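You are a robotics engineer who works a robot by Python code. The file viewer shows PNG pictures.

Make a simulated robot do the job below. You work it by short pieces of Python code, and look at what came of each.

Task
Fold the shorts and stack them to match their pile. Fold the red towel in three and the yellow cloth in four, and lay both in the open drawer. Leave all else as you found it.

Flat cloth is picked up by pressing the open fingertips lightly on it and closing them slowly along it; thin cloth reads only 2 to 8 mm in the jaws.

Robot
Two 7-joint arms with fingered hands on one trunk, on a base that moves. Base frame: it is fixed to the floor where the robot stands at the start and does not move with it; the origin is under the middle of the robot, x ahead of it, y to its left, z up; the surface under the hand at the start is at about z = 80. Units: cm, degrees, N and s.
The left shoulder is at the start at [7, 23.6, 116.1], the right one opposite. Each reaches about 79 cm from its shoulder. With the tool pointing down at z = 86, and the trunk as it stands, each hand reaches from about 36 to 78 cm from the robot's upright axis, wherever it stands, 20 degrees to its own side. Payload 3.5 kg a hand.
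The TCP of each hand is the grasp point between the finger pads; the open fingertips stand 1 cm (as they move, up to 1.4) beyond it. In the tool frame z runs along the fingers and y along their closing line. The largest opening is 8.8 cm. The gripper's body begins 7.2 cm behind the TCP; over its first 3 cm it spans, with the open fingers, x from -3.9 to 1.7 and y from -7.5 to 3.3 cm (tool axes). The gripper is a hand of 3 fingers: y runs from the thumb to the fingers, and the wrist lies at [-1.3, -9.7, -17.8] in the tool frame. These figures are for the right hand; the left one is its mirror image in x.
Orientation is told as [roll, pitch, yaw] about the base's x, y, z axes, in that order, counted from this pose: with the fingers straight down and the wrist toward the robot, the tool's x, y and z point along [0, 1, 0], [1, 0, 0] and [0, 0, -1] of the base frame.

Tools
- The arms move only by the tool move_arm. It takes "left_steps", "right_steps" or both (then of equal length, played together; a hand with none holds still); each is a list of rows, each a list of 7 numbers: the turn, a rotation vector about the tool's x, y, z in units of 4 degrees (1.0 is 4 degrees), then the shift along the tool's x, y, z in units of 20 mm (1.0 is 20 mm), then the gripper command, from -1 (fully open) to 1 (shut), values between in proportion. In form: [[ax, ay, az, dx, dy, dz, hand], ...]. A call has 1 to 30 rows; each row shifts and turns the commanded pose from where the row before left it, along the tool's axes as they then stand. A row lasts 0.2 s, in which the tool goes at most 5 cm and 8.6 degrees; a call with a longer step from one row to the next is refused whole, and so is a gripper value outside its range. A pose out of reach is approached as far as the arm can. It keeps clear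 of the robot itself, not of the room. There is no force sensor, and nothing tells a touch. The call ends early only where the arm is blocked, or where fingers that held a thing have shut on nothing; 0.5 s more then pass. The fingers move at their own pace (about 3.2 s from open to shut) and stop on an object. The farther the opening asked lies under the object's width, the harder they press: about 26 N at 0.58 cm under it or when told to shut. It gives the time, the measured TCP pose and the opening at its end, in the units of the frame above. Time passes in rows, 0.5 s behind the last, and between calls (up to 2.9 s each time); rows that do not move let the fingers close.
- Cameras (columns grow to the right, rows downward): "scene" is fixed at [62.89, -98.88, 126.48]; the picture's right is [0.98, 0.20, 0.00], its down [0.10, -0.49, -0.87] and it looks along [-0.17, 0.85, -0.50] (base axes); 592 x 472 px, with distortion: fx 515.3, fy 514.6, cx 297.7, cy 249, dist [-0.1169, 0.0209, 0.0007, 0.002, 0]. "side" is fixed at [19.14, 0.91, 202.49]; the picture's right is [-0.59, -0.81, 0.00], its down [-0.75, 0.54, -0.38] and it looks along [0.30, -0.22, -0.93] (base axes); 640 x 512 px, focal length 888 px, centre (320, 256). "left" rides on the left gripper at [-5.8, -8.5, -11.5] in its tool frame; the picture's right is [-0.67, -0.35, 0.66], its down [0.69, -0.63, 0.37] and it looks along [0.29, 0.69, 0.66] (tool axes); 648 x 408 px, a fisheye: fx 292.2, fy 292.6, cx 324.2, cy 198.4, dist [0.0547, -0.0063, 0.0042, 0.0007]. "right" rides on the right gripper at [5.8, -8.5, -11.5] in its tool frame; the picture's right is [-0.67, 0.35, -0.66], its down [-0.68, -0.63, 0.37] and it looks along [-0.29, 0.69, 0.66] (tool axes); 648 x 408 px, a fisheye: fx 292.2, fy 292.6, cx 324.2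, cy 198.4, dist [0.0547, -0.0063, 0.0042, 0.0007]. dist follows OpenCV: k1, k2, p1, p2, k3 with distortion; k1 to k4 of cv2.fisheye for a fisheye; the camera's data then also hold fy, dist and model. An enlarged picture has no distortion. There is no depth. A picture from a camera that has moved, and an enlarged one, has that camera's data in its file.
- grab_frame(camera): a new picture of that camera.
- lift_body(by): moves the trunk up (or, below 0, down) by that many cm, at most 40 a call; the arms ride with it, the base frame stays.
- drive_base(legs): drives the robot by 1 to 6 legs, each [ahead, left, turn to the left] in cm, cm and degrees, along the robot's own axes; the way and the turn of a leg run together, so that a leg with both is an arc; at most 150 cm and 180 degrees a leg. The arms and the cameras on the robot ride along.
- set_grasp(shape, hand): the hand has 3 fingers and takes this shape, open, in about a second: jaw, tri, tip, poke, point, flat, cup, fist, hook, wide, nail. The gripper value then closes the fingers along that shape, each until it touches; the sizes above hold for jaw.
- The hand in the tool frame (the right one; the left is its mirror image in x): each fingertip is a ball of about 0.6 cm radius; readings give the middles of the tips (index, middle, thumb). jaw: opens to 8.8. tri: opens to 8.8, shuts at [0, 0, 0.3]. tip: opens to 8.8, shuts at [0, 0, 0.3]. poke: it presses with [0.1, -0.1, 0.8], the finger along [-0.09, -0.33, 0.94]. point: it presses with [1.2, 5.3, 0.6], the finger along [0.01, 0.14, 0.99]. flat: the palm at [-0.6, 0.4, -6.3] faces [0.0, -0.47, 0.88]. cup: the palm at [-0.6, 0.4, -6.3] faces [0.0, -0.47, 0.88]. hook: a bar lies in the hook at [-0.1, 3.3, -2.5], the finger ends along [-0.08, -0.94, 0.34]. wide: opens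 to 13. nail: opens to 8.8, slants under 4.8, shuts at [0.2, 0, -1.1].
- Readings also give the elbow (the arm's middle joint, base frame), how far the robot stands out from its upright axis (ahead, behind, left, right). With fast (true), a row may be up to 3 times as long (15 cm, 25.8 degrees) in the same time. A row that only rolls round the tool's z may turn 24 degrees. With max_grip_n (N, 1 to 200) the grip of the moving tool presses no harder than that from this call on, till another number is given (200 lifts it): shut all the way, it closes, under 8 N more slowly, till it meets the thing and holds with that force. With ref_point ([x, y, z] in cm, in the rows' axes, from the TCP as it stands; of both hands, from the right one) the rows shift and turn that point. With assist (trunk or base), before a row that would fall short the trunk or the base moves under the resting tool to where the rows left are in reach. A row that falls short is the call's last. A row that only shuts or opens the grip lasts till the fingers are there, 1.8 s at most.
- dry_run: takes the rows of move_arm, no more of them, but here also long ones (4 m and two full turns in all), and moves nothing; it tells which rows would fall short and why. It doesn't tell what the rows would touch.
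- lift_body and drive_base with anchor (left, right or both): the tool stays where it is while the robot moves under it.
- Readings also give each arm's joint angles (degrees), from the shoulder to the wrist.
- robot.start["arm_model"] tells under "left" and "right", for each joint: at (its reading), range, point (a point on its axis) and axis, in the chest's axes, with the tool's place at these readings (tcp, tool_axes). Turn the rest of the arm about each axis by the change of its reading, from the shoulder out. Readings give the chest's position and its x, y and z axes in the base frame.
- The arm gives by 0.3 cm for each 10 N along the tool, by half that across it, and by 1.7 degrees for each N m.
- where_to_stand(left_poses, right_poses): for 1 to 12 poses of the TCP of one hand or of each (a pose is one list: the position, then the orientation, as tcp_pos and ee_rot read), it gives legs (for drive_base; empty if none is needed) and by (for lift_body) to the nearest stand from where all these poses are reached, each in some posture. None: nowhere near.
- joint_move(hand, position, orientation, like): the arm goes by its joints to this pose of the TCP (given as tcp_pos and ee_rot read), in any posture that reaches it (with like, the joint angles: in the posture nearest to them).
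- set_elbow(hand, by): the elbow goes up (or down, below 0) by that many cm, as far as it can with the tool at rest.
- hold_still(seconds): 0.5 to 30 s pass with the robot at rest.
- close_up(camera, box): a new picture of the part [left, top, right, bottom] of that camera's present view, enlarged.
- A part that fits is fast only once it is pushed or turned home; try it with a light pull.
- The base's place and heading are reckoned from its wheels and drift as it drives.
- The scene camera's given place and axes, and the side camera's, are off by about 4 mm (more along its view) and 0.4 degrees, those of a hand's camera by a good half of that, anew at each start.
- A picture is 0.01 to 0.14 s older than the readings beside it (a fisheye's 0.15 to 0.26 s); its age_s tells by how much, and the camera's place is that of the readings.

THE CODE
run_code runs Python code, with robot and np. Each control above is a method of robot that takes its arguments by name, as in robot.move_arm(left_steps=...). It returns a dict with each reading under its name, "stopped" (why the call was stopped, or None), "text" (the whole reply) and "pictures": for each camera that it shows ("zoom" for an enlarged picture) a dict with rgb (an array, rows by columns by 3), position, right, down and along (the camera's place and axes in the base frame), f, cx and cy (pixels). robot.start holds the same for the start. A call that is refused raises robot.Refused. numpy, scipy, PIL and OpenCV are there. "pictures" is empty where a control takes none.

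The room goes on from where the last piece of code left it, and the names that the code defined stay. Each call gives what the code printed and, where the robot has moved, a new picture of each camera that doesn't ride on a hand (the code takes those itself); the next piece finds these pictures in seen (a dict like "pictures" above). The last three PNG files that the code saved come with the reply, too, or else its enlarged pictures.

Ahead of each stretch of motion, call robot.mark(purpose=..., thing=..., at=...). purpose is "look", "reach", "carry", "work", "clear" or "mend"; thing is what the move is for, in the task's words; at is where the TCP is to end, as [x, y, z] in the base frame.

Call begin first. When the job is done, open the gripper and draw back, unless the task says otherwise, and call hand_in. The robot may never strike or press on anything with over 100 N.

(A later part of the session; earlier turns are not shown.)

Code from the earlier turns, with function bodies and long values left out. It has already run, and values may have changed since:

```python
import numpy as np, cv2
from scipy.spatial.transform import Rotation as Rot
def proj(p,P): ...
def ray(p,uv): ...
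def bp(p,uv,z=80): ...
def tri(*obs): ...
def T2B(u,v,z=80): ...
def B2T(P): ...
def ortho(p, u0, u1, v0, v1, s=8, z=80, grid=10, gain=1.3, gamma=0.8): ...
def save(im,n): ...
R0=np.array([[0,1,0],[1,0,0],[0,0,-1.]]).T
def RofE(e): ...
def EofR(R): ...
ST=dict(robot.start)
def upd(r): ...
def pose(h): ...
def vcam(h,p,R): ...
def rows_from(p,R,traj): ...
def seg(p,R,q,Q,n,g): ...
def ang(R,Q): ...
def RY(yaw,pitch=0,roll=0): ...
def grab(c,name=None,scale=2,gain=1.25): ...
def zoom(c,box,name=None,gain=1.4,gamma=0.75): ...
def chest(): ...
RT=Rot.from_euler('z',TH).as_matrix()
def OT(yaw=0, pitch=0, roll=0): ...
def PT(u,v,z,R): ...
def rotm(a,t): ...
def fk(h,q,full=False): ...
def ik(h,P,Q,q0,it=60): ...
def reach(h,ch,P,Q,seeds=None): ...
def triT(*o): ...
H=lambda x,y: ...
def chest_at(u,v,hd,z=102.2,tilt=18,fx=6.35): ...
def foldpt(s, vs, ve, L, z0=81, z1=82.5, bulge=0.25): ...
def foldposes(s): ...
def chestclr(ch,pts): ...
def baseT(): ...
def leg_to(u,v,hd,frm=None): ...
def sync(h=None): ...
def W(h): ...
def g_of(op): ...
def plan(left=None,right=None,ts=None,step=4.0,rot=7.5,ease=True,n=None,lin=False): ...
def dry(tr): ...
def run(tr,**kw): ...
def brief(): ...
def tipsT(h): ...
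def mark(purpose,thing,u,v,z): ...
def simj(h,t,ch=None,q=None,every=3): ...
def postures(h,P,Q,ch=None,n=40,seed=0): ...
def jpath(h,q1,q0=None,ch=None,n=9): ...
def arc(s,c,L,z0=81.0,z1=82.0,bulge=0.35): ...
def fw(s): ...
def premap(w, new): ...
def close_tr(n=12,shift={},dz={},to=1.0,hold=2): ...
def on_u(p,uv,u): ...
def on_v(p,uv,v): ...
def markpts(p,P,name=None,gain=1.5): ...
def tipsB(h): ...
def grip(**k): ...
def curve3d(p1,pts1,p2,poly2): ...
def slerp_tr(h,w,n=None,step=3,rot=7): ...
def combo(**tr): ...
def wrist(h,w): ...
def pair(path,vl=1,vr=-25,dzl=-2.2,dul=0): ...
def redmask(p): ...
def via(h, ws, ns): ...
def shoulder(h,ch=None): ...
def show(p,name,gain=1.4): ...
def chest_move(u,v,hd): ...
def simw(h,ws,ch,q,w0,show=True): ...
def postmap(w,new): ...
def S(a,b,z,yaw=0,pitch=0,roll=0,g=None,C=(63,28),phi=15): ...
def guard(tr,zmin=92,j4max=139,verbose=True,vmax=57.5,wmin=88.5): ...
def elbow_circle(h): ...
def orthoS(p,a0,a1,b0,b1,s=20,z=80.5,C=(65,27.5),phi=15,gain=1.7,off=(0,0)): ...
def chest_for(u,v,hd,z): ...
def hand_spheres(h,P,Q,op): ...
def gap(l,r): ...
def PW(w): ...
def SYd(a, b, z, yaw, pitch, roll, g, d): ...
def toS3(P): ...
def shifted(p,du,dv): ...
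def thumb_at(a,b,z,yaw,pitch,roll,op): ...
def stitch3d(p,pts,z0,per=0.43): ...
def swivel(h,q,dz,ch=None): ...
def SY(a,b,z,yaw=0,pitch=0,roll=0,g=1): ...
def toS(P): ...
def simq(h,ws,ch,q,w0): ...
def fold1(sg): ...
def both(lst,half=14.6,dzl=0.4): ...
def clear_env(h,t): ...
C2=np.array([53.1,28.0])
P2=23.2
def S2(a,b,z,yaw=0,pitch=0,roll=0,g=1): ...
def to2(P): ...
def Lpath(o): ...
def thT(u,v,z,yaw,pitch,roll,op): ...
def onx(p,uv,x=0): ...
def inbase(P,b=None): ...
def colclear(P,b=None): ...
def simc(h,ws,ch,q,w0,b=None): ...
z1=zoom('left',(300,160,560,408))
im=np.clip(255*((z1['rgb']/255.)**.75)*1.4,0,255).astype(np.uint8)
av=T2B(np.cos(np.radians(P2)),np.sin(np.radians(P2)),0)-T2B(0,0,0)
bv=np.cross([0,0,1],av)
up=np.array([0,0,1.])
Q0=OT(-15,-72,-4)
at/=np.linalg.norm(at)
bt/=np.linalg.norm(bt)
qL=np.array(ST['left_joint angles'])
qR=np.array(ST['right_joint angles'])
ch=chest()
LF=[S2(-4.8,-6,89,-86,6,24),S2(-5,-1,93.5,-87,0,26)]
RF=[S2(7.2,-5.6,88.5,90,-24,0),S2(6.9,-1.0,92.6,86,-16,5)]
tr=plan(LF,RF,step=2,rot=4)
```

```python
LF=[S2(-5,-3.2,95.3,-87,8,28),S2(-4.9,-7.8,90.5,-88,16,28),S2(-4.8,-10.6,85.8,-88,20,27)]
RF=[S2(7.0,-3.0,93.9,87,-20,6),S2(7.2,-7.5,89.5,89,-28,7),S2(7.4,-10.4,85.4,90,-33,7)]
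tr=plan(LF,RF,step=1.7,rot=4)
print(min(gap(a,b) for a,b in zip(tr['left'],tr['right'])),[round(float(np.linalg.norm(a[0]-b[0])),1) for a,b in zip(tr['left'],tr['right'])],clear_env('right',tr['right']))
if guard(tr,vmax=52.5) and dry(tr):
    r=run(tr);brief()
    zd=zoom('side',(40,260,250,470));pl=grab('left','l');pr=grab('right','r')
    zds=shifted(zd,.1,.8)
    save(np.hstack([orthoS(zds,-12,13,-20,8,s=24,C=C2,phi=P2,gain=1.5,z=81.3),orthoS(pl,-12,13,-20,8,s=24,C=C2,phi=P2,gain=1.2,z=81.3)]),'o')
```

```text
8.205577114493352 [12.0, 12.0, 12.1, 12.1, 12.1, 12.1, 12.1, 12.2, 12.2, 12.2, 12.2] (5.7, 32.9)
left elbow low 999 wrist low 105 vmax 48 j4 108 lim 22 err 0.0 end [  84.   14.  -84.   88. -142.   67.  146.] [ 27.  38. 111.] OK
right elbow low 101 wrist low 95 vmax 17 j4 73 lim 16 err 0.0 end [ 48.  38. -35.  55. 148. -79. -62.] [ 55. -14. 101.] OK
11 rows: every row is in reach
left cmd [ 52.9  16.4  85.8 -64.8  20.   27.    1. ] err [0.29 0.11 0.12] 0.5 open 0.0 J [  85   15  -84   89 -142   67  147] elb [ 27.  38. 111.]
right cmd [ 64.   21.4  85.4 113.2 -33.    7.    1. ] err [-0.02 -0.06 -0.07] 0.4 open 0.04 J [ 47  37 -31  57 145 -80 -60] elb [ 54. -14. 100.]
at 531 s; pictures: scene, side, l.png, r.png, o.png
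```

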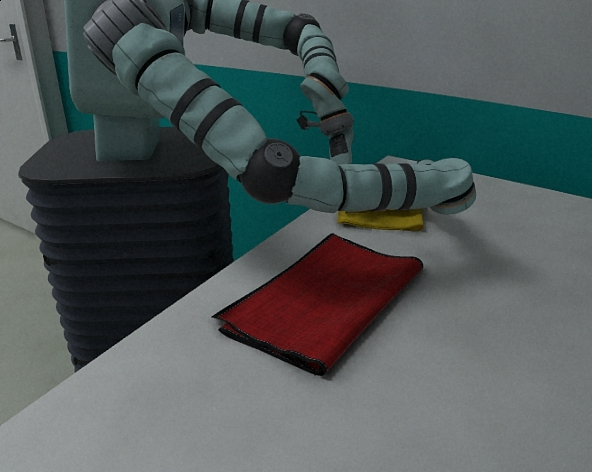

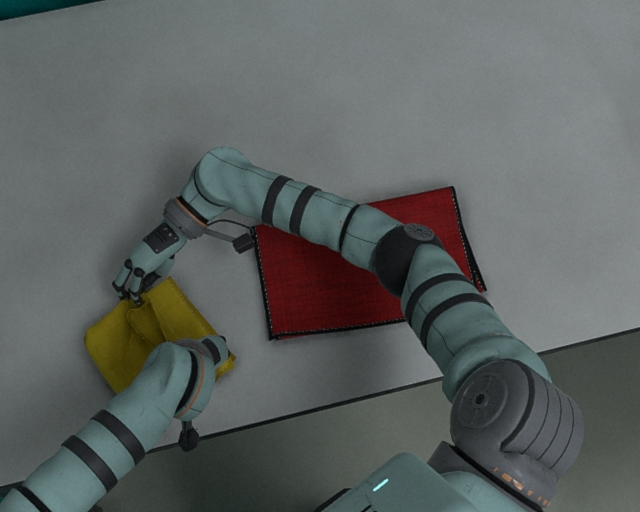

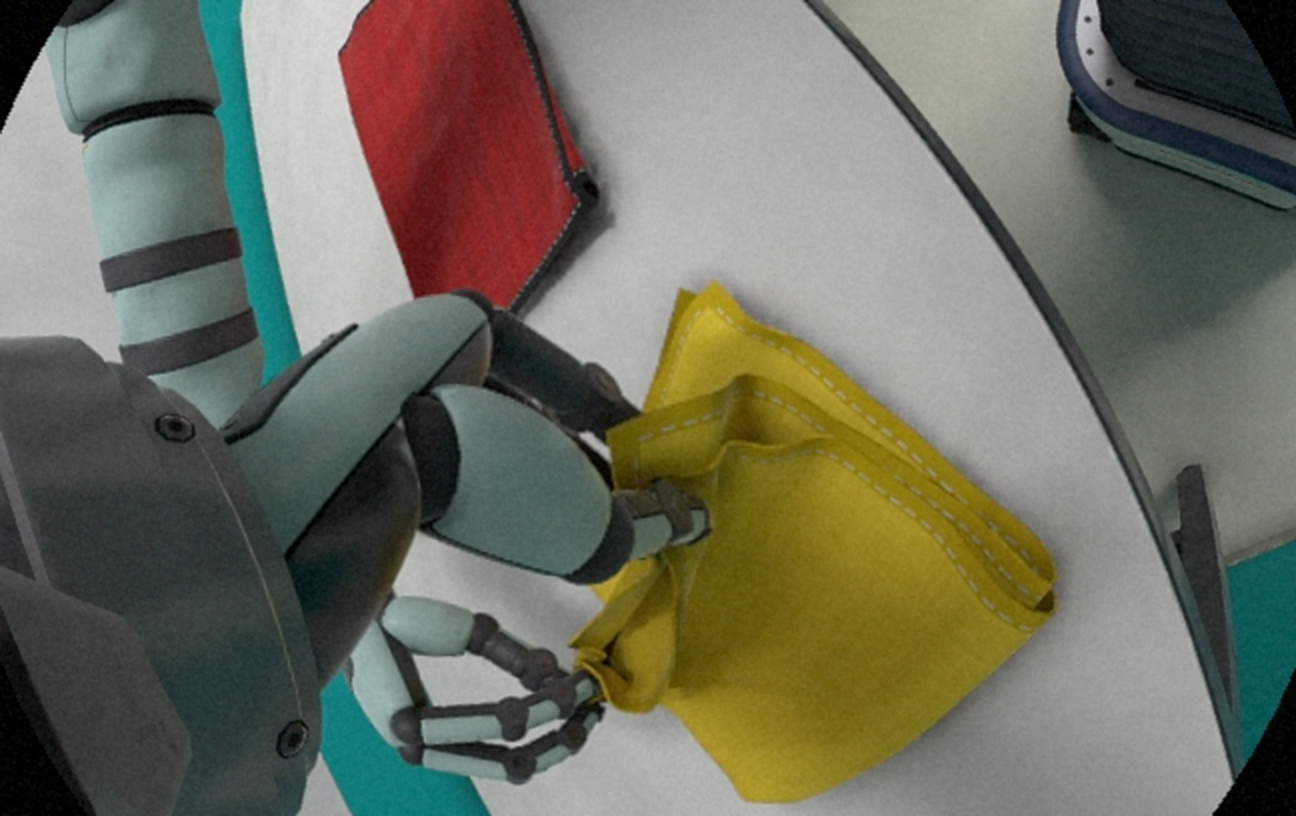

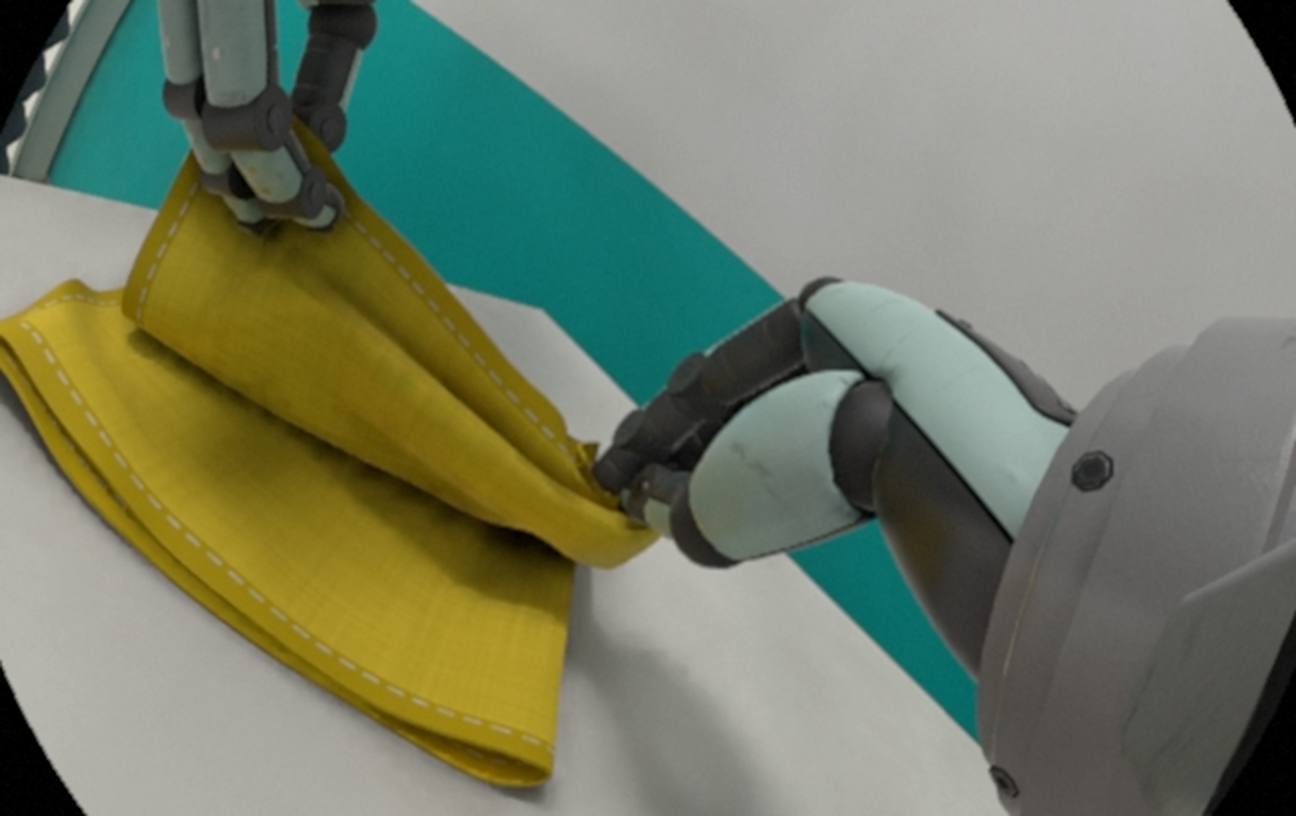

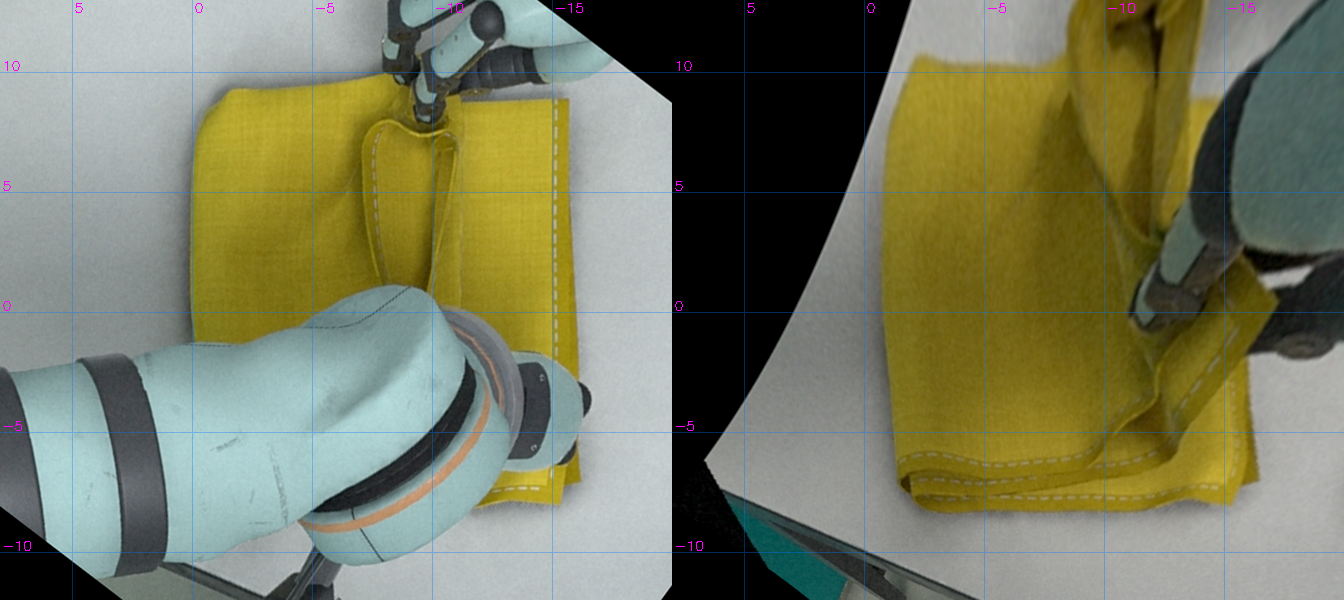

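```python
LF=[S2(-4.8,-11.3,85.0,-88,20,27,g_of(2.2))];RF=[S2(7.4,-11.0,84.7,90,-33,7,g_of(2.2))]
t1=plan(LF,RF,n=4,ease=False)
mark('clear','yellow cloth',*S2(-4,-19,86)[:3])
run(t1)
LF=[S2(-4.2,-14.5,83.8,-88,18,25,g_of(2.6)),S2(-3.5,-18.5,83.5,-88,15,22,g_of(2.6)),S2(-3.5,-20,87,-86,10,20,g_of(2.6))]
RF=[S2(7.2,-14.2,83.8,90,-33,4,g_of(2.6)),S2(7.0,-18.2,83.8,90,-32,0,g_of(2.6)),S2(8,-20,87.5,88,-27,0,g_of(2.6))]
tr=plan(LF,RF,step=1.5,rot=4)
print(min(gap(a,b) for a,b in zip(tr['left'],tr['right'])),clear_env('left',tr['left']),clear_env('right',tr['right']))
if guard(tr,vmax=52.5) and dry(tr):
    r=run(tr);brief()
    zd=zoom('side',(40,260,250,470),'zd');pl=grab('left','l');pr=grab('right','r')
```

```text
7.041838856181523 (2.8, 20.6) (3.4, 23.3)
left elbow low 999 wrist low 102 vmax 36 j4 85 lim 22 err 0.0 end [  84.    0.  -76.   68. -133.   62.  143.] [ 29.  31. 109.] OK
right elbow low 99 wrist low 93 vmax 5 j4 69 lim 19 err 0.0 end [ 39.  51. -27.  69. 142. -77. -59.] [ 55. -22. 102.] OK
10 rows: every row is in reach
left cmd [ 57.8   8.2  87.  -62.8  10.   20.    0.4] err [ 0.11  0.08 -0.08] 0.4 open 2.65 J [  84    0  -76   69 -134   63  143] elb [ 29.  31. 109.]
right cmd [ 68.3  12.8  87.5 111.2 -27.   -0.    0.4] err [ 0.07 -0.   -0.06] 0.2 open 2.54 J [ 38  50 -26  71 140 -77 -58] elb [ 54. -22. 102.]
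at 535 s; pictures: scene, side, zd.png, l.png, r.png
```

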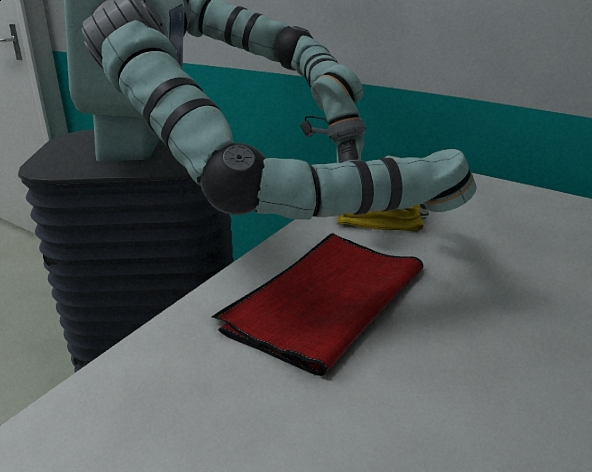

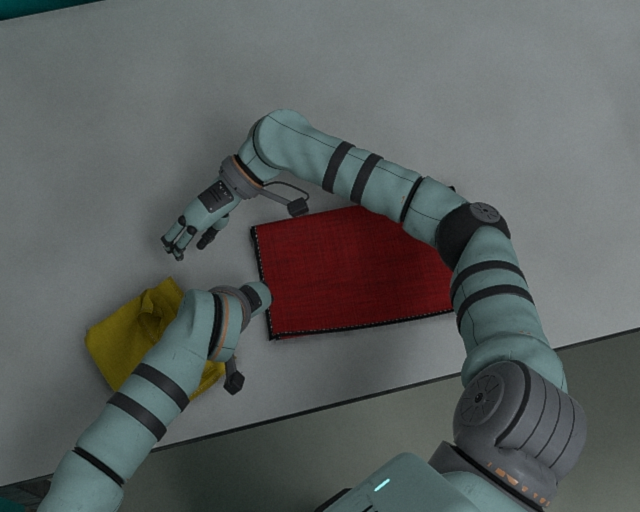

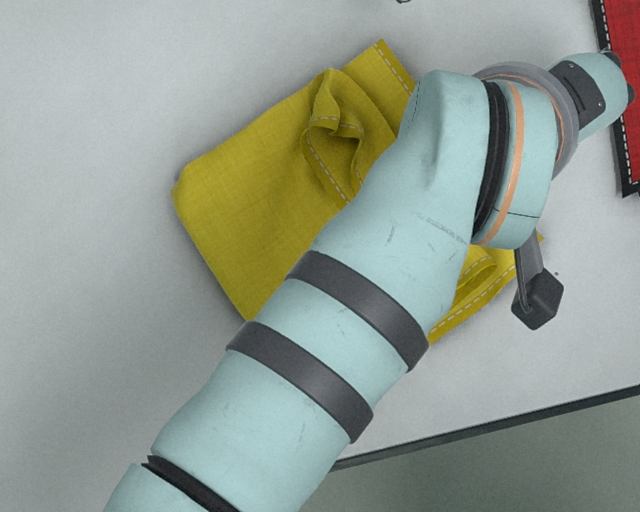

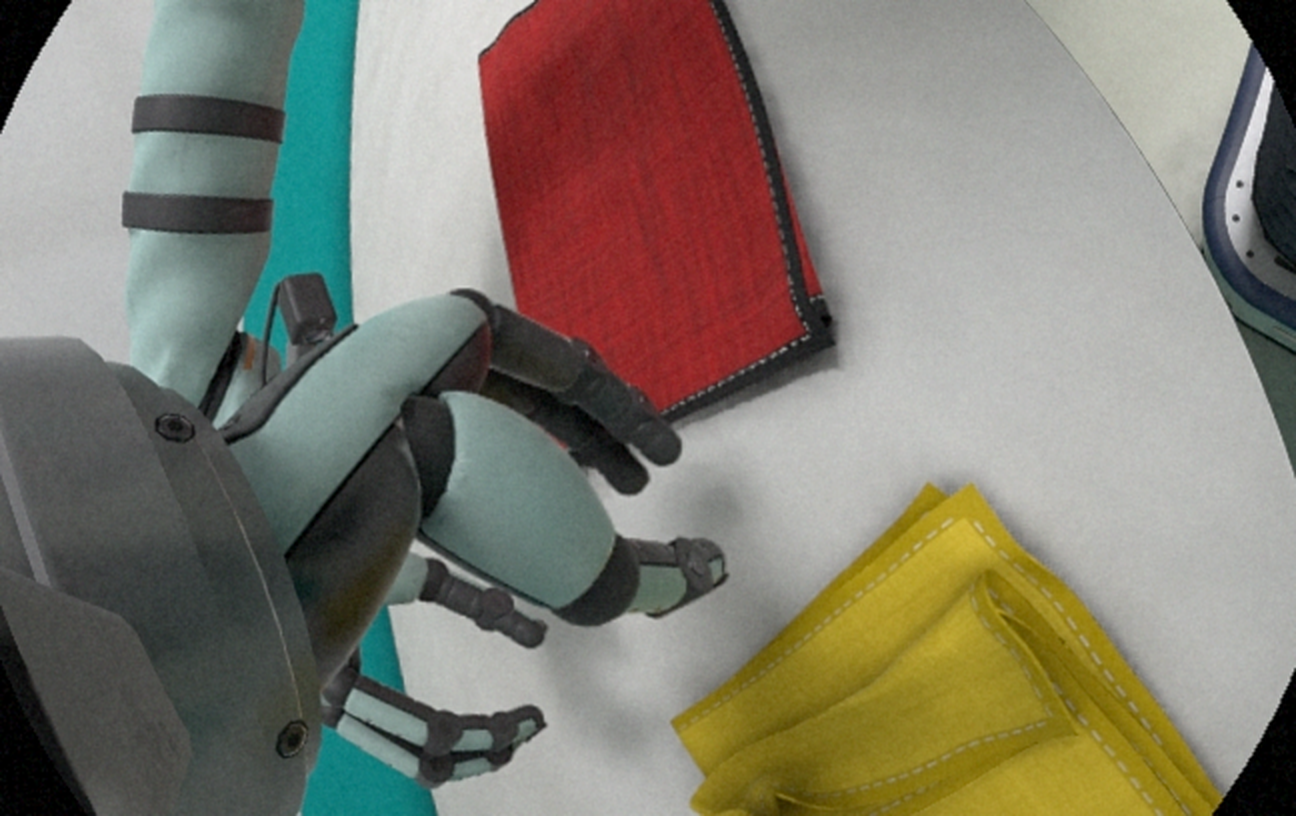

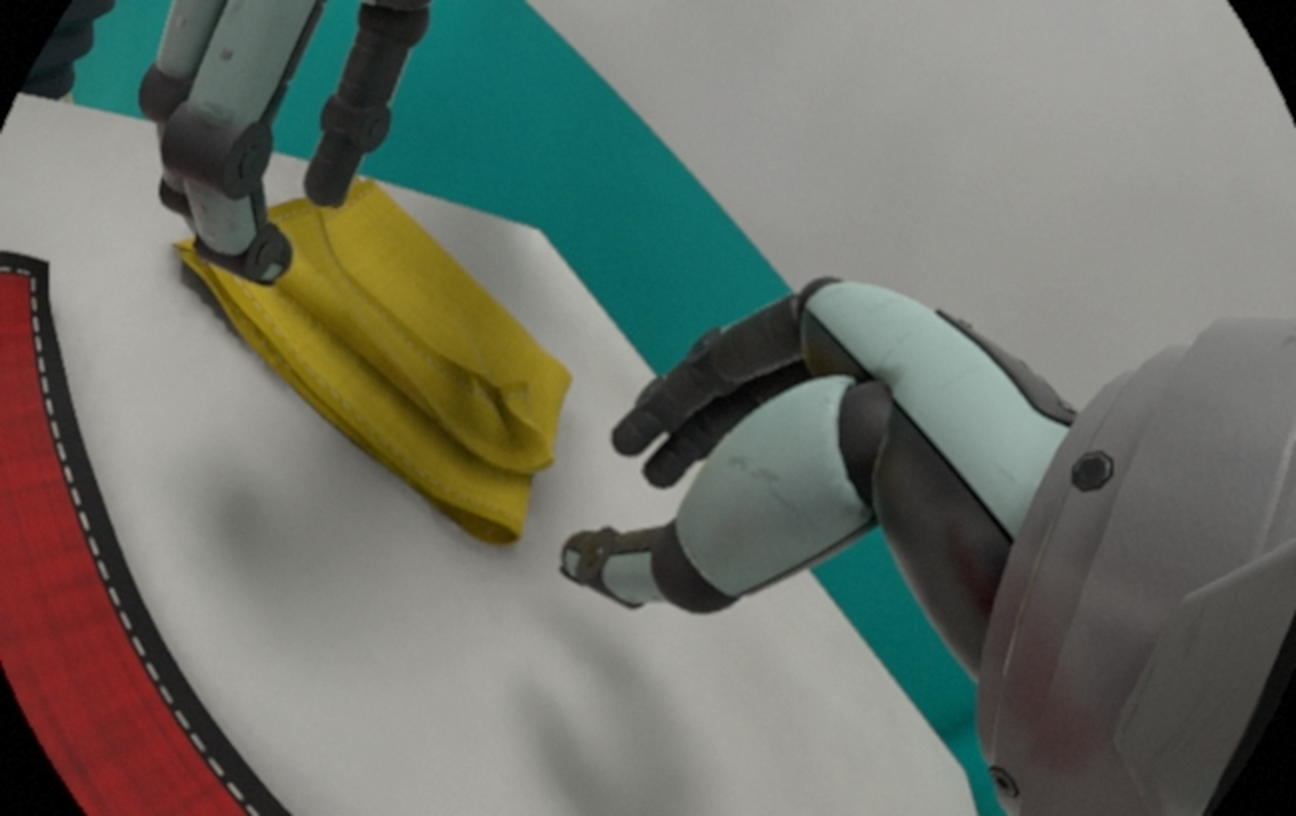

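```python
qL=np.array(ST['left_joint angles']);qR=np.array(ST['right_joint angles']);ch=chest()
for lo,ro in (((-86,-7,10),(92,7,0)),((-86,-7,5),(92,7,0)),((-86,-7,10),(92,7,6)),((-86,-7,0),(92,7,5))):
    l=S2(-4.3,-1,81.3,*lo,g_of(5.5));r_=S2(5.8,-0.5,81.3,*ro,g_of(5.5))
    a,qa=simc('left',[l],ch,qL,W('left'));b,qb=simc('right',[r_],ch,qR,W('right'))
    l2=S2(-4.3,-3.3,81.3,*lo);r2=S2(5.8,-3.3,81.3,*ro)
    print(lo,ro,'gap',round(gap(PW(l),PW(r_)),1),round(gap(PW(l2),PW(r2)),1),a,qa,b,qb)
print(ST['trunk travel left (down, up)'],ST['stands out'])
```

```text
(-86, -7, 10) (92, 7, 0) gap 5.3 5.6 {'vm': 44, 'col': np.float64(19.9), 'e': np.float64(0.0), 'lim': 27, 'dq': 6} [([60, 31, -66, 83, -105, 52, 112], [16, 44, 103])] {'vm': 21, 'col': np.float64(20.7), 'e': np.float64(0.0), 'lim': 27, 'dq': 4} [([66, 26, -57, 58, 104, -71, -25], [54, -3, 105])]
(-86, -7, 5) (92, 7, 0) gap 5.0 5.3 {'vm': 44, 'col': np.float64(19.8), 'e': np.float64(0.0), 'lim': 27, 'dq': 6} [([61, 29, -64, 79, -102, 58, 108], [17, 44, 103])] {'vm': 21, 'col': np.float64(20.7), 'e': np.float64(0.0), 'lim': 27, 'dq': 4} [([66, 26, -57, 58, 104, -71, -25], [54, -3, 105])]
(-86, -7, 10) (92, 7, 6) gap 6.4 6.6 {'vm': 44, 'col': np.float64(19.9), 'e': np.float64(0.0), 'lim': 27, 'dq': 6} [([60, 31, -66, 83, -105, 52, 112], [16, 44, 103])] {'vm': 22, 'col': np.float64(21.0), 'e': np.float64(0.0), 'lim': 27, 'dq': 6} [([68, 23, -57, 49, 112, -76, -27], [54, -2, 105])]
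(-86, -7, 0) (92, 7, 5) gap 5.5 5.5 {'vm': 43, 'col': np.float64(19.7), 'e': np.float64(0.0), 'lim': 27, 'dq': 6} [([62, 27, -64, 74, -99, 63, 104], [18, 43, 103])] {'vm': 22, 'col': np.float64(21.0), 'e': np.float64(0.0), 'lim': 27, 'dq': 5} [([68, 24, -57, 51, 110, -75, -27], [54, -2, 105])]
[-24.6, 20.8] [57.0, 26.0, 31.0, 52.0]
at 535 s; pictures: none, as the robot has not moved
```

```python
def col_outline(u,v,hd):
    th=np.radians(np.arange(0,360,6));c=np.c_[np.sign(np.cos(th))*9.3+6*np.cos(th),np.sign(np.sin(th))*17.4+6*np.sin(th)]
    c=np.concatenate([np.linspace(c[i],c[(i+1)%len(c)],8) for i in range(len(c))]);a=np.radians(hd)
    return np.array([u,v])+c@np.array([[np.cos(a),np.sin(a)],[-np.sin(a),np.cos(a)]])
def room(u,v,hd):
    c=col_outline(u,v,hd);t=(44-c[:,0]).min()
    d=np.hypot(np.maximum(5-c[:,0],0),np.maximum(np.maximum(c[:,1]+52,-109-c[:,1]),0)).min()
    hdl=np.hypot(np.maximum(1.5-c[:,0],0),np.maximum(np.maximum(c[:,1]+65,-96-c[:,1]),0)).min()
    return round(float(t),1),round(float(min(d,hdl)),1)
def SD(C,phi): return lambda a,b,z,yaw=0,pitch=0,roll=0,g=1:S(a,b,z,yaw,pitch,roll,g,C=C,phi=phi)
qLg=[60,31,-66,83,-105,52,112];qRg=[66,26,-57,58,104,-71,-25]
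def relmap(w,frm,to):
    a=np.radians(to[2]-frm[2]);d=np.array(w[:2])-frm[:2];q=np.array(to[:2])+np.array([[np.cos(a),-np.sin(a)],[np.sin(a),np.cos(a)]])@d
    return (q[0],q[1],w[2],w[3]+to[2]-frm[2],*w[4:])
res=[]
for C,phi in (((30,-93),-90),((30,-91),-90),((26,-87),0)):
    D=SD(C,phi)
    for hd in ((-90,-80,-70,-60,-50) if phi==-90 else (-30,-15,0,10)):
        for u in ((16,10,4,-2,-8) if phi==-90 else (-17,-22)):
            for v in ((-28,-32,-36,-40) if phi==-90 else (-60,-70,-80,-90)):
                rm=room(u,v,hd)
                if min(rm)<3 or rm[1]>9: continue
                c=chest_for(u,v,hd,102.2);b=np.array([u,v,hd])
                l0=np.array(relmap(S2(-4.3,-3,81.3-14.7,-86,-7,10),baseT(),b));r0=np.array(relmap(S2(5.8,-3,81.3-14.7,92,7,0),baseT(),b))
                a,qa=simc('left',[D(-5,-14,84,-88,0,10),D(-5,-1,68.5,-88,-10,10)],c,qLg,l0,b);bb,qb=simc('right',[D(5,-14,84,90,0,0),D(5,-1,68.5,90,5,0)],c,qRg,r0,b)
                res.append((C,phi,u,v,hd,rm,a['e'],a['lim'],min(q[0][3] for q in qa),bb['e'],bb['lim'],min(q[0][3] for q in qb),qa[-1][1]))
for r_ in sorted(res,key=lambda r:-min(r[7],r[10],r[8]-20,r[11]-20))[:16]: print(r_)
print([r for r in res if r[1]==-90 and r[6]<.5 and r[9]<.5])
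```

```text
((26, -87), 0, -22, -90, 10, (47.8, 6.8), np.float64(0.0), 14, 100, np.float64(0.0), 34, 95, [7, -49, 86])
((26, -87), 0, -22, -80, 10, (47.8, 5.3), np.float64(0.0), 13, 78, np.float64(0.0), 21, 102, [10, -48, 85])
((26, -87), 0, -22, -90, 0, (50.7, 8.2), np.float64(0.0), 6, 111, np.float64(0.0), 37, 83, [9, -48, 87])
((30, -91), -90, -2, -32, -60, (20.3, 5.7), np.float64(0.0), 26, 28, np.float64(0.0), 22, 24, [37, -56, 92])
((26, -87), 0, -22, -70, 0, (50.7, 8.2), np.float64(0.0), 4, 63, np.float64(0.0), 16, 90, [15, -47, 85])
((26, -87), 0, -22, -80, 0, (50.7, 8.2), np.float64(0.0), 4, 92, np.float64(0.0), 27, 91, [13, -47, 85])
((30, -93), -90, 4, -28, -90, (16.6, 8.7), np.float64(0.0), 42, 72, np.float64(13.4), 8, 23, [49, -59, 91])
((30, -93), -90, -2, -28, -90, (22.6, 8.7), np.float64(0.0), 42, 64, np.float64(17.5), 13, 23, [44, -58, 92])
((30, -93), -90, -8, -28, -90, (28.6, 8.7), np.float64(0.0), 41, 52, np.float64(21.6), 10, 23, [38, -58, 92])
((30, -93), -90, -8, -32, -90, (28.6, 4.7), np.float64(0.0), 37, 67, np.float64(18.6), 9, 23, [41, -58, 93])
((30, -93), -90, 4, -32, -70, (14.5, 3.9), np.float64(0.0), 43, 56, np.float64(1.9), 12, 23, [46, -58, 90])
((30, -93), -90, -8, -32, -70, (26.5, 8.0), np.float64(0.0), 29, 31, np.float64(9.5), 13, 23, [35, -59, 92])
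((30, -93), -90, -8, -36, -70, (26.5, 4.3), np.float64(0.0), 44, 55, np.float64(6.8), 12, 23, [40, -58, 91])
((30, -93), -90, -8, -36, -60, (26.3, 5.1), np.float64(0.0), 22, 24, np.float64(2.3), 13, 23, [33, -59, 92])
((30, -93), -90, 4, -28, -50, (14.7, 3.8), np.float64(6.6), 11, 23, np.float64(0.0), 37, 47, [34, -51, 94])
((30, -93), -90, -8, -36, -50, (26.7, 5.3), np.float64(3.2), 9, 23, np.float64(0.0), 39, 41, [29, -57, 94])
[((30, -91), -90, 10, -28, -70, (8.5, 5.6), np.float64(0.0), 41, 51, np.float64(0.3), 9, 11, [48, -56, 90]), ((30, -91), -90, 4, -32, -70, (14.5, 3.9), np.float64(0.0), 43, 64, np.float64(0.3), 9, 11, [48, -56, 89]), ((30, -91), -90, -2, -32, -60, (20.3, 5.7), np.float64(0.0), 26, 28, np.float64(0.0), 22, 24, [37, -56, 92])]
at 535 s; pictures: none, as the robot has not moved
```

```python
res=[]
for C,phi in (((30,-67.5),-90),):
    D=SD(C,phi)
    for hd in (-90,-80,-70,-60):
        for u in (16,10,4):
            for v in (-10,-16,-22,-28):
                rm=room(u,v,hd)
                if min(rm)<3: continue
                c=chest_for(u,v,hd,102.2);b=np.array([u,v,hd])
                l0=np.array(relmap(S2(-4.3,-3,81.3-14.7,-86,-7,10),baseT(),b));r0=np.array(relmap(S2(5.8,-3,81.3-14.7,92,7,0),baseT(),b))
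                a,qa=simc('left',[D(-5,-14,84,-88,0,5),D(-5,-1,68.5,-88,-5,3)],c,qLg,l0,b);bb,qb=simc('right',[D(5,-14,84,90,0,0),D(5,-1,68.5,90,5,3)],c,qRg,r0,b)
                res.append((u,v,hd,rm,float(a['e']),a['lim'],[q[0][3] for q in qa],float(bb['e']),bb['lim'],[q[0][3] for q in qb],qa[0][1],qa[-1][1]))
for r_ in sorted(res,key=lambda r:-min(r[5],r[8]))[:14]: print(r_)
print('red')
qL0=[40,35,-45,90,30,-60,60];qR0=[50,35,-60,90,30,-80,100]
D=SD((26,-88.5),-90)
for u,v,hd in ((16,-32,-90),(12,-32,-85),(8,-32,-78),(4,-32,-72),(0,-33,-66),(16,-28,-90)):
    c=chest_for(u,v,hd,102.2);b=np.array([u,v,hd])
    wl=[D(-9,12.5,87,0,-5,0),D(9,12.5,69,0,-15,-5)];wr=[D(-9,-12.5,87,0,-5,0),D(9,-12.5,69,0,-15,5)]
    a,qa=simc('left',wl,c,qL0,np.array(wl[0]),b);bb,qb=simc('right',wr,c,qR0,np.array(wr[0]),b)
    print((u,v,hd),room(u,v,hd),a,qa,bb,qb)
```

```text
(10, -10, -70, (8.5, 22.5), 0.0, 42, [77, 68], 0.0, 44, [87, 50], [46, -42, 99], [52, -37, 90])
(4, -16, -70, (14.5, 18.9), 0.0, 42, [99, 85], 0.0, 44, [97, 56], [48, -44, 98], [52, -37, 90])
(10, -16, -70, (8.5, 16.9), 0.0, 40, [96, 88], 0.0, 41, [103, 72], [50, -46, 98], [56, -39, 89])
(4, -10, -60, (14.3, 21.7), 0.0, 39, [63, 41], 0.0, 47, [93, 55], [41, -37, 100], [43, -35, 92])
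(16, -10, -80, (3.3, 24.2), 0.0, 38, [87, 84], 0.0, 39, [79, 41], [50, -47, 98], [58, -40, 89])
(4, -16, -60, (14.3, 16.4), 0.0, 43, [85, 70], 0.0, 36, [108, 74], [45, -41, 99], [49, -36, 90])
(10, -16, -80, (9.3, 19.3), 0.0, 34, [108, 99], 0.0, 37, [92, 52], [51, -49, 97], [58, -40, 90])
(10, -10, -60, (8.3, 19.8), 0.0, 31, [59, 46], 0.0, 41, [98, 69], [42, -39, 100], [47, -35, 91])
(10, -16, -60, (8.3, 14.0), 0.0, 39, [82, 73], 0.0, 31, [113, 86], [47, -43, 98], [53, -37, 89])
(4, -22, -70, (14.5, 13.3), 0.0, 30, [114, 101], 0.0, 33, [111, 74], [50, -48, 97], [55, -38, 91])
(16, -16, -80, (3.3, 18.3), 0.0, 28, [103, 100], 0.0, 45, [97, 67], [52, -52, 97], [61, -43, 89])
(10, -22, -70, (8.5, 11.2), 0.0, 30, [111, 103], 0.0, 26, [118, 87], [52, -51, 97], [59, -41, 89])
(4, -22, -60, (14.3, 11.3), 0.0, 40, [103, 89], 0.0, 23, [121, 88], [48, -45, 98], [53, -37, 90])
(16, -16, -90, (4.6, 20.7), 0.0, 21, [115, 110], 0.0, 30, [84, 45], [53, -55, 97], [62, -45, 91])
red
(16, -32, -90) (4.6, 4.7) {'vm': -57, 'col': np.float64(21.9), 'e': np.float64(0.0), 'lim': 3, 'dq': 68} [([49, 62, -14, 141, 92, -128, 106], [63, -59, 90]), ([42, 39, -23, 95, 35, -65, 58], [55, -59, 80])] {'vm': -67, 'col': np.float64(21.8), 'e': np.float64(0.0), 'lim': 2, 'dq': 82} [([81, 33, -50, 128, 108, -162, 155], [-14, -72, 92]), ([67, 27, -56, 85, 29, -77, 95], [-13, -68, 84])]
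(12, -32, -85) (7.9, 4.1) {'vm': -55, 'col': np.float64(22.6), 'e': np.float64(0.0), 'lim': 8, 'dq': 58} [([50, 63, -15, 136, 88, -117, 94], [62, -55, 91]), ([47, 38, -25, 89, 39, -60, 51], [53, -57, 81])] {'vm': -70, 'col': np.float64(22.8), 'e': np.float64(0.0), 'lim': 2, 'dq': 82} [([87, 35, -55, 127, 112, -162, 165], [-14, -75, 95]), ([68, 30, -59, 86, 31, -82, 103], [-15, -71, 85])]
(8, -32, -78) (11.0, 3.7) {'vm': -51, 'col': np.float64(23.2), 'e': np.float64(0.0), 'lim': 15, 'dq': 55} [([56, 61, -21, 129, 85, -109, 82], [59, -51, 91]), ([55, 34, -30, 78, 43, -54, 42], [49, -56, 82])] {'vm': -71, 'col': np.float64(25.4), 'e': np.float64(0.0), 'lim': 2, 'dq': 83} [([95, 41, -63, 128, 113, -153, 170], [-14, -79, 100]), ([70, 35, -63, 90, 35, -87, 113], [-16, -75, 87])]
(4, -32, -72) (14.6, 4.0) {'vm': -48, 'col': np.float64(23.7), 'e': np.float64(0.0), 'lim': 23, 'dq': 54} [([61, 59, -25, 121, 84, -102, 72], [56, -48, 92]), ([62, 30, -33, 67, 50, -48, 31], [46, -55, 84])] {'vm': -58, 'col': np.float64(9.2), 'e': np.float64(0.5), 'lim': 2, 'dq': 82} [([50, -21, -16, 124, 24, -162, 88], [3, -58, 78]), ([52, 21, -33, 90, 18, -92, 92], [-14, -70, 78])]
(0, -33, -66) (18.3, 4.1) {'vm': -46, 'col': np.float64(24.1), 'e': np.float64(0.0), 'lim': 29, 'dq': 54} [([65, 57, -29, 115, 84, -96, 62], [53, -46, 92]), ([68, 26, -35, 56, 58, -44, 18], [42, -55, 86])] {'vm': -59, 'col': np.float64(9.0), 'e': np.float64(0.9), 'lim': 2, 'dq': 82} [([49, -21, -17, 124, 20, -162, 91], [1, -59, 78]), ([49, 21, -31, 92, 18, -97, 97], [-15, -72, 78])]
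(16, -28, -90) (4.6, 8.7) {'vm': -56, 'col': np.float64(22.9), 'e': np.float64(0.0), 'lim': 11, 'dq': 64} [([52, 59, -16, 133, 87, -124, 98], [62, -57, 90]), ([49, 37, -25, 84, 36, -60, 54], [54, -58, 82])] {'vm': -64, 'col': np.float64(22.3), 'e': np.float64(0.0), 'lim': 2, 'dq': 82} [([73, 25, -39, 120, 95, -162, 137], [-11, -66, 88]), ([69, 24, -52, 73, 28, -69, 87], [-11, -65, 85])]
at 535 s; pictures: none, as the robot has not moved
```

```python
LF=[S2(-3.8,-12,88,-86,2,15,g_of(4)),S2(-4.3,-1,86,-86,-7,8,g_of(5.5))]
RF=[S2(7,-12,88.5,90,-10,1,g_of(4)),S2(5.8,-0.7,86,92,7,3,g_of(5.5))]
tr=plan(LF,RF,step=2.8,rot=6)
print(min(gap(a,b) for a,b in zip(tr['left'],tr['right'])),clear_env('left',tr['left']),clear_env('right',tr['right']))
mark('reach','yellow cloth',*S2(-4.3,-1,81.3)[:3])
if guard(tr,vmax=52.5) and dry(tr):
    r=run(tr);brief()
    zd=zoom('side',(40,260,250,470),'zd');pl=grab('left','l');pr=grab('right')
    save(np.hstack([orthoS(pr,-12,13,-18,8,s=24,C=C2,phi=P2,gain=1.2,z=81.3),orthoS(pl,-12,13,-18,8,s=24,C=C2,phi=P2,gain=1.2,z=81.3)]),'o')
```

```text
5.803767022185837 (6.8, 40.3) (5.7, 36.6)
left elbow low 999 wrist low 102 vmax 45 j4 88 lim 26 err 0.0 end [  64.   33.  -63.   87. -105.   58.  115.] [ 16.  45. 105.] OK
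right elbow low 102 wrist low 100 vmax 24 j4 77 lim 26 err 0.0 end [ 70.  29. -57.  61. 111. -77. -19.] [ 55.  -4. 107.] OK
9 rows: every row is in reach
left cmd [ 49.5  25.4  86.  -62.8  -7.    8.   -0.3] err [0.06 0.07 0.03] 0.4 open 5.3 J [  64   34  -63   89 -106   58  117] elb [ 16.  46. 105.]
right cmd [ 58.7  29.6  86.  115.2   7.    3.   -0.3] err [-0.01  0.11 -0.01] 0.1 open 5.58 J [ 70  30 -56  63 110 -78 -18] elb [ 55.  -4. 107.]
at 538 s; pictures: scene, side, zd.png, l.png, o.png
```

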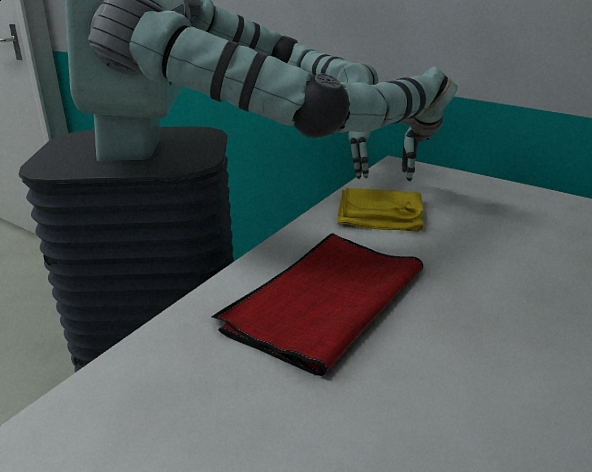

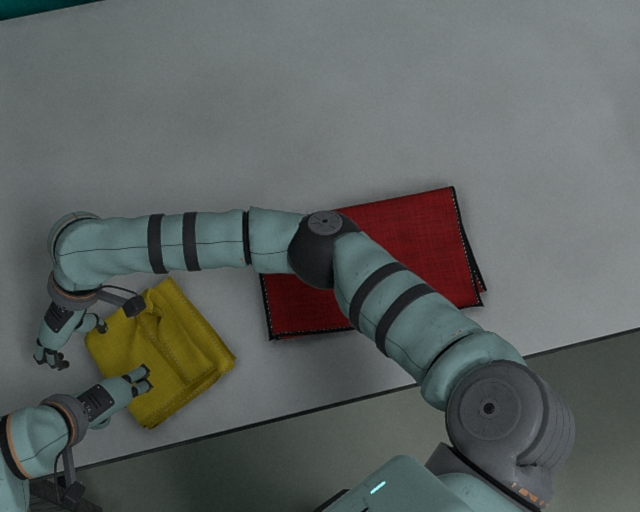

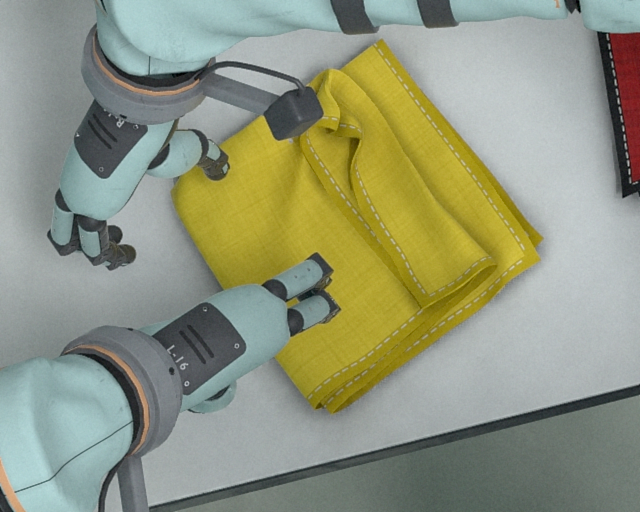

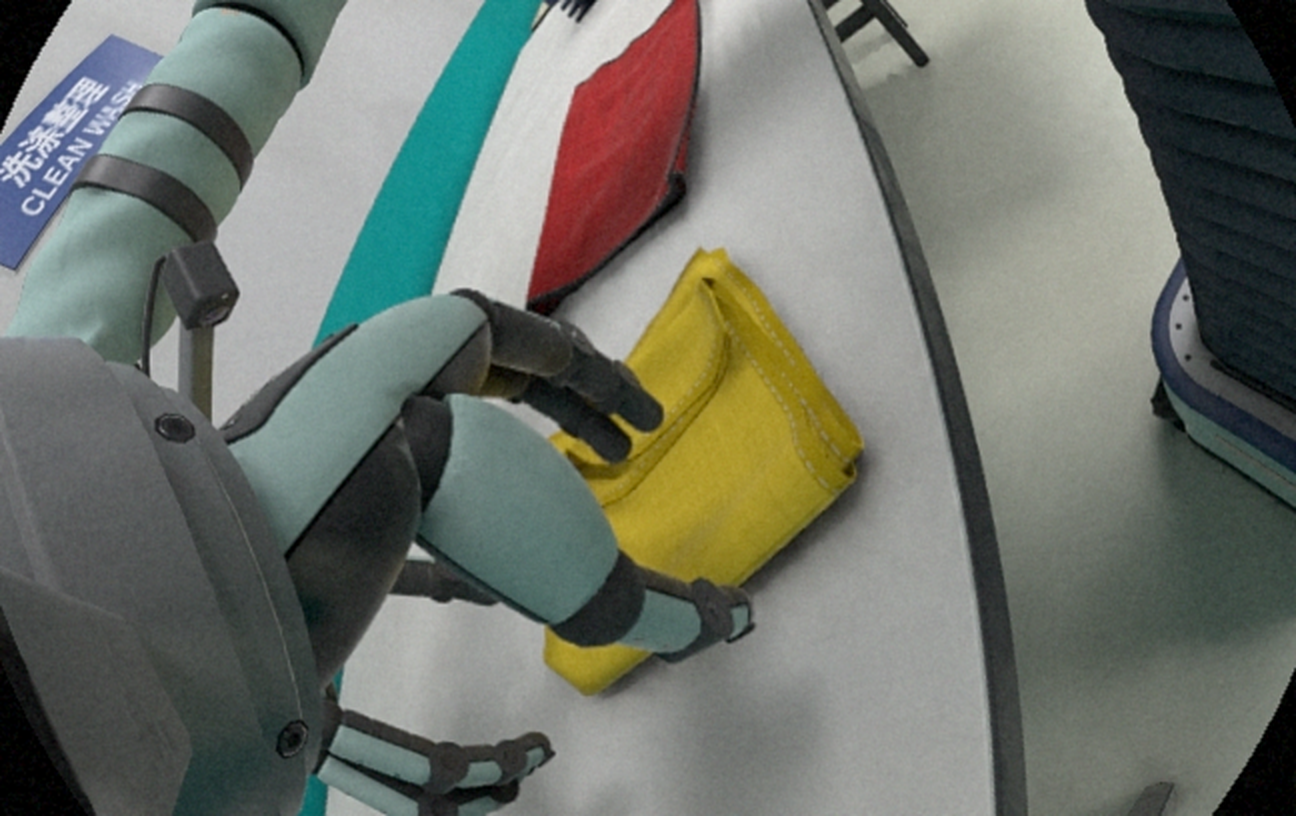

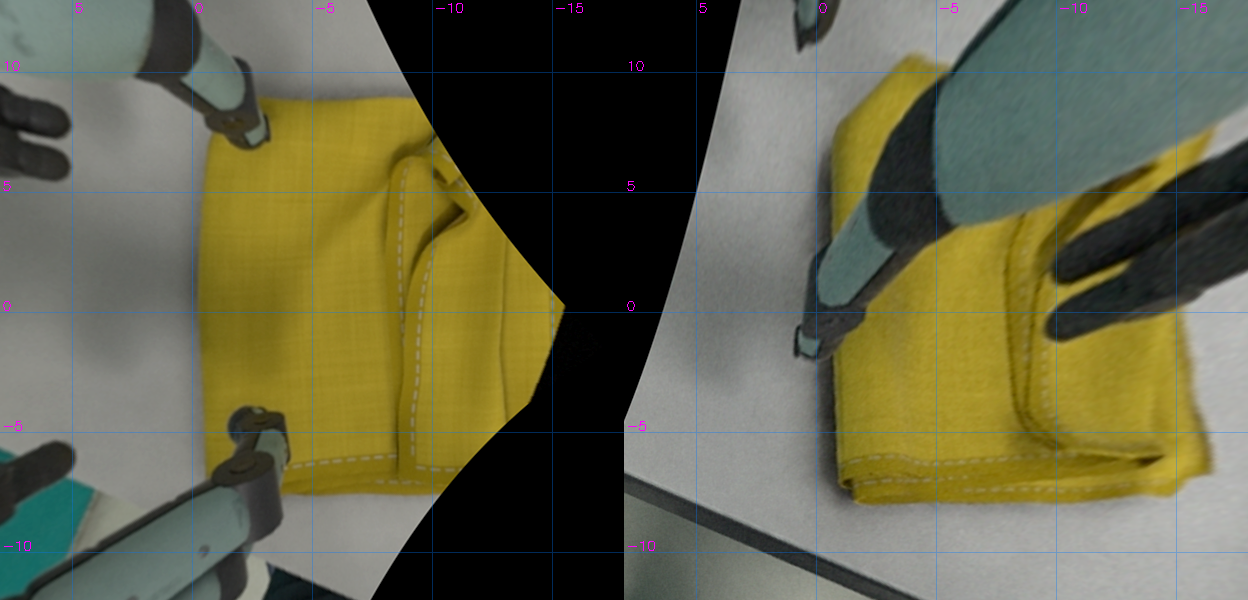

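```python
def top_at(h,a,b,z,yaw,pitch,roll,op,g=None,Sf=None):
    Sf=Sf or S2;w=Sf(a,b,z,yaw,pitch,roll);Q=OT(*w[3:6]);off=np.array([0,(op/2+.6)*(1 if h=='left' else -1),0.25])
    return (*B2T(T2B(*w[:3])-Q@off),*w[3:6],g_of(op) if g is None else g)
lw=top_at('left',-4.6,-4.1,81.6,-88,-7.5,4,5.5);rw=top_at('right',5.8,-3.9,81.55,92,7.5,2,5.5)
tr=plan([lw],[rw],step=1.2,rot=4)
if guard(tr,vmax=52.5) and dry(tr):
    r=run(tr);brief()
    for h in('left','right'): t=tipsT(h);print(np.c_[to2(t),t[:,2]])
    zl=zoom('left',(270,170,470,350),'zl',gain=1.3);zr=zoom('right',(200,150,420,350),'zr',gain=1.3)
```

```text
left elbow low 999 wrist low 98 vmax 45 j4 86 lim 52 err 0.0 end [  61.   29.  -64.   78. -100.   60.  105.] [ 17.  44. 103.] OK
right elbow low 105 wrist low 100 vmax 24 j4 61 lim 49 err 0.0 end [ 67.  26. -56.  56. 106. -74. -24.] [ 54.  -3. 105.] OK
5 rows: every row is in reach
left cmd [ 49.   25.4  81.4 -64.8  -7.5   4.   -0.2] err [0.   0.01 0.06] 0.3 open 5.3 J [  61   30  -64   80 -100   59  106] elb [ 17.  44. 103.]
right cmd [ 58.5  29.7  81.4 115.2   7.5   2.   -0.2] err [-0.01  0.07  0.05] 0.2 open 5.58 J [ 66  26 -56  58 105 -74 -24] elb [ 54.  -3. 105.]
[[-5.07 -4.11 81.62]
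 [-3.64 -4.06 81.63]
 [-4.85  2.68 80.85]]
[[ 4.98  2.73 80.74]
 [ 6.44  2.78 80.72]
 [ 5.86 -3.87 81.54]]
at 540 s; pictures: scene, side, zl.png, zr.png
```

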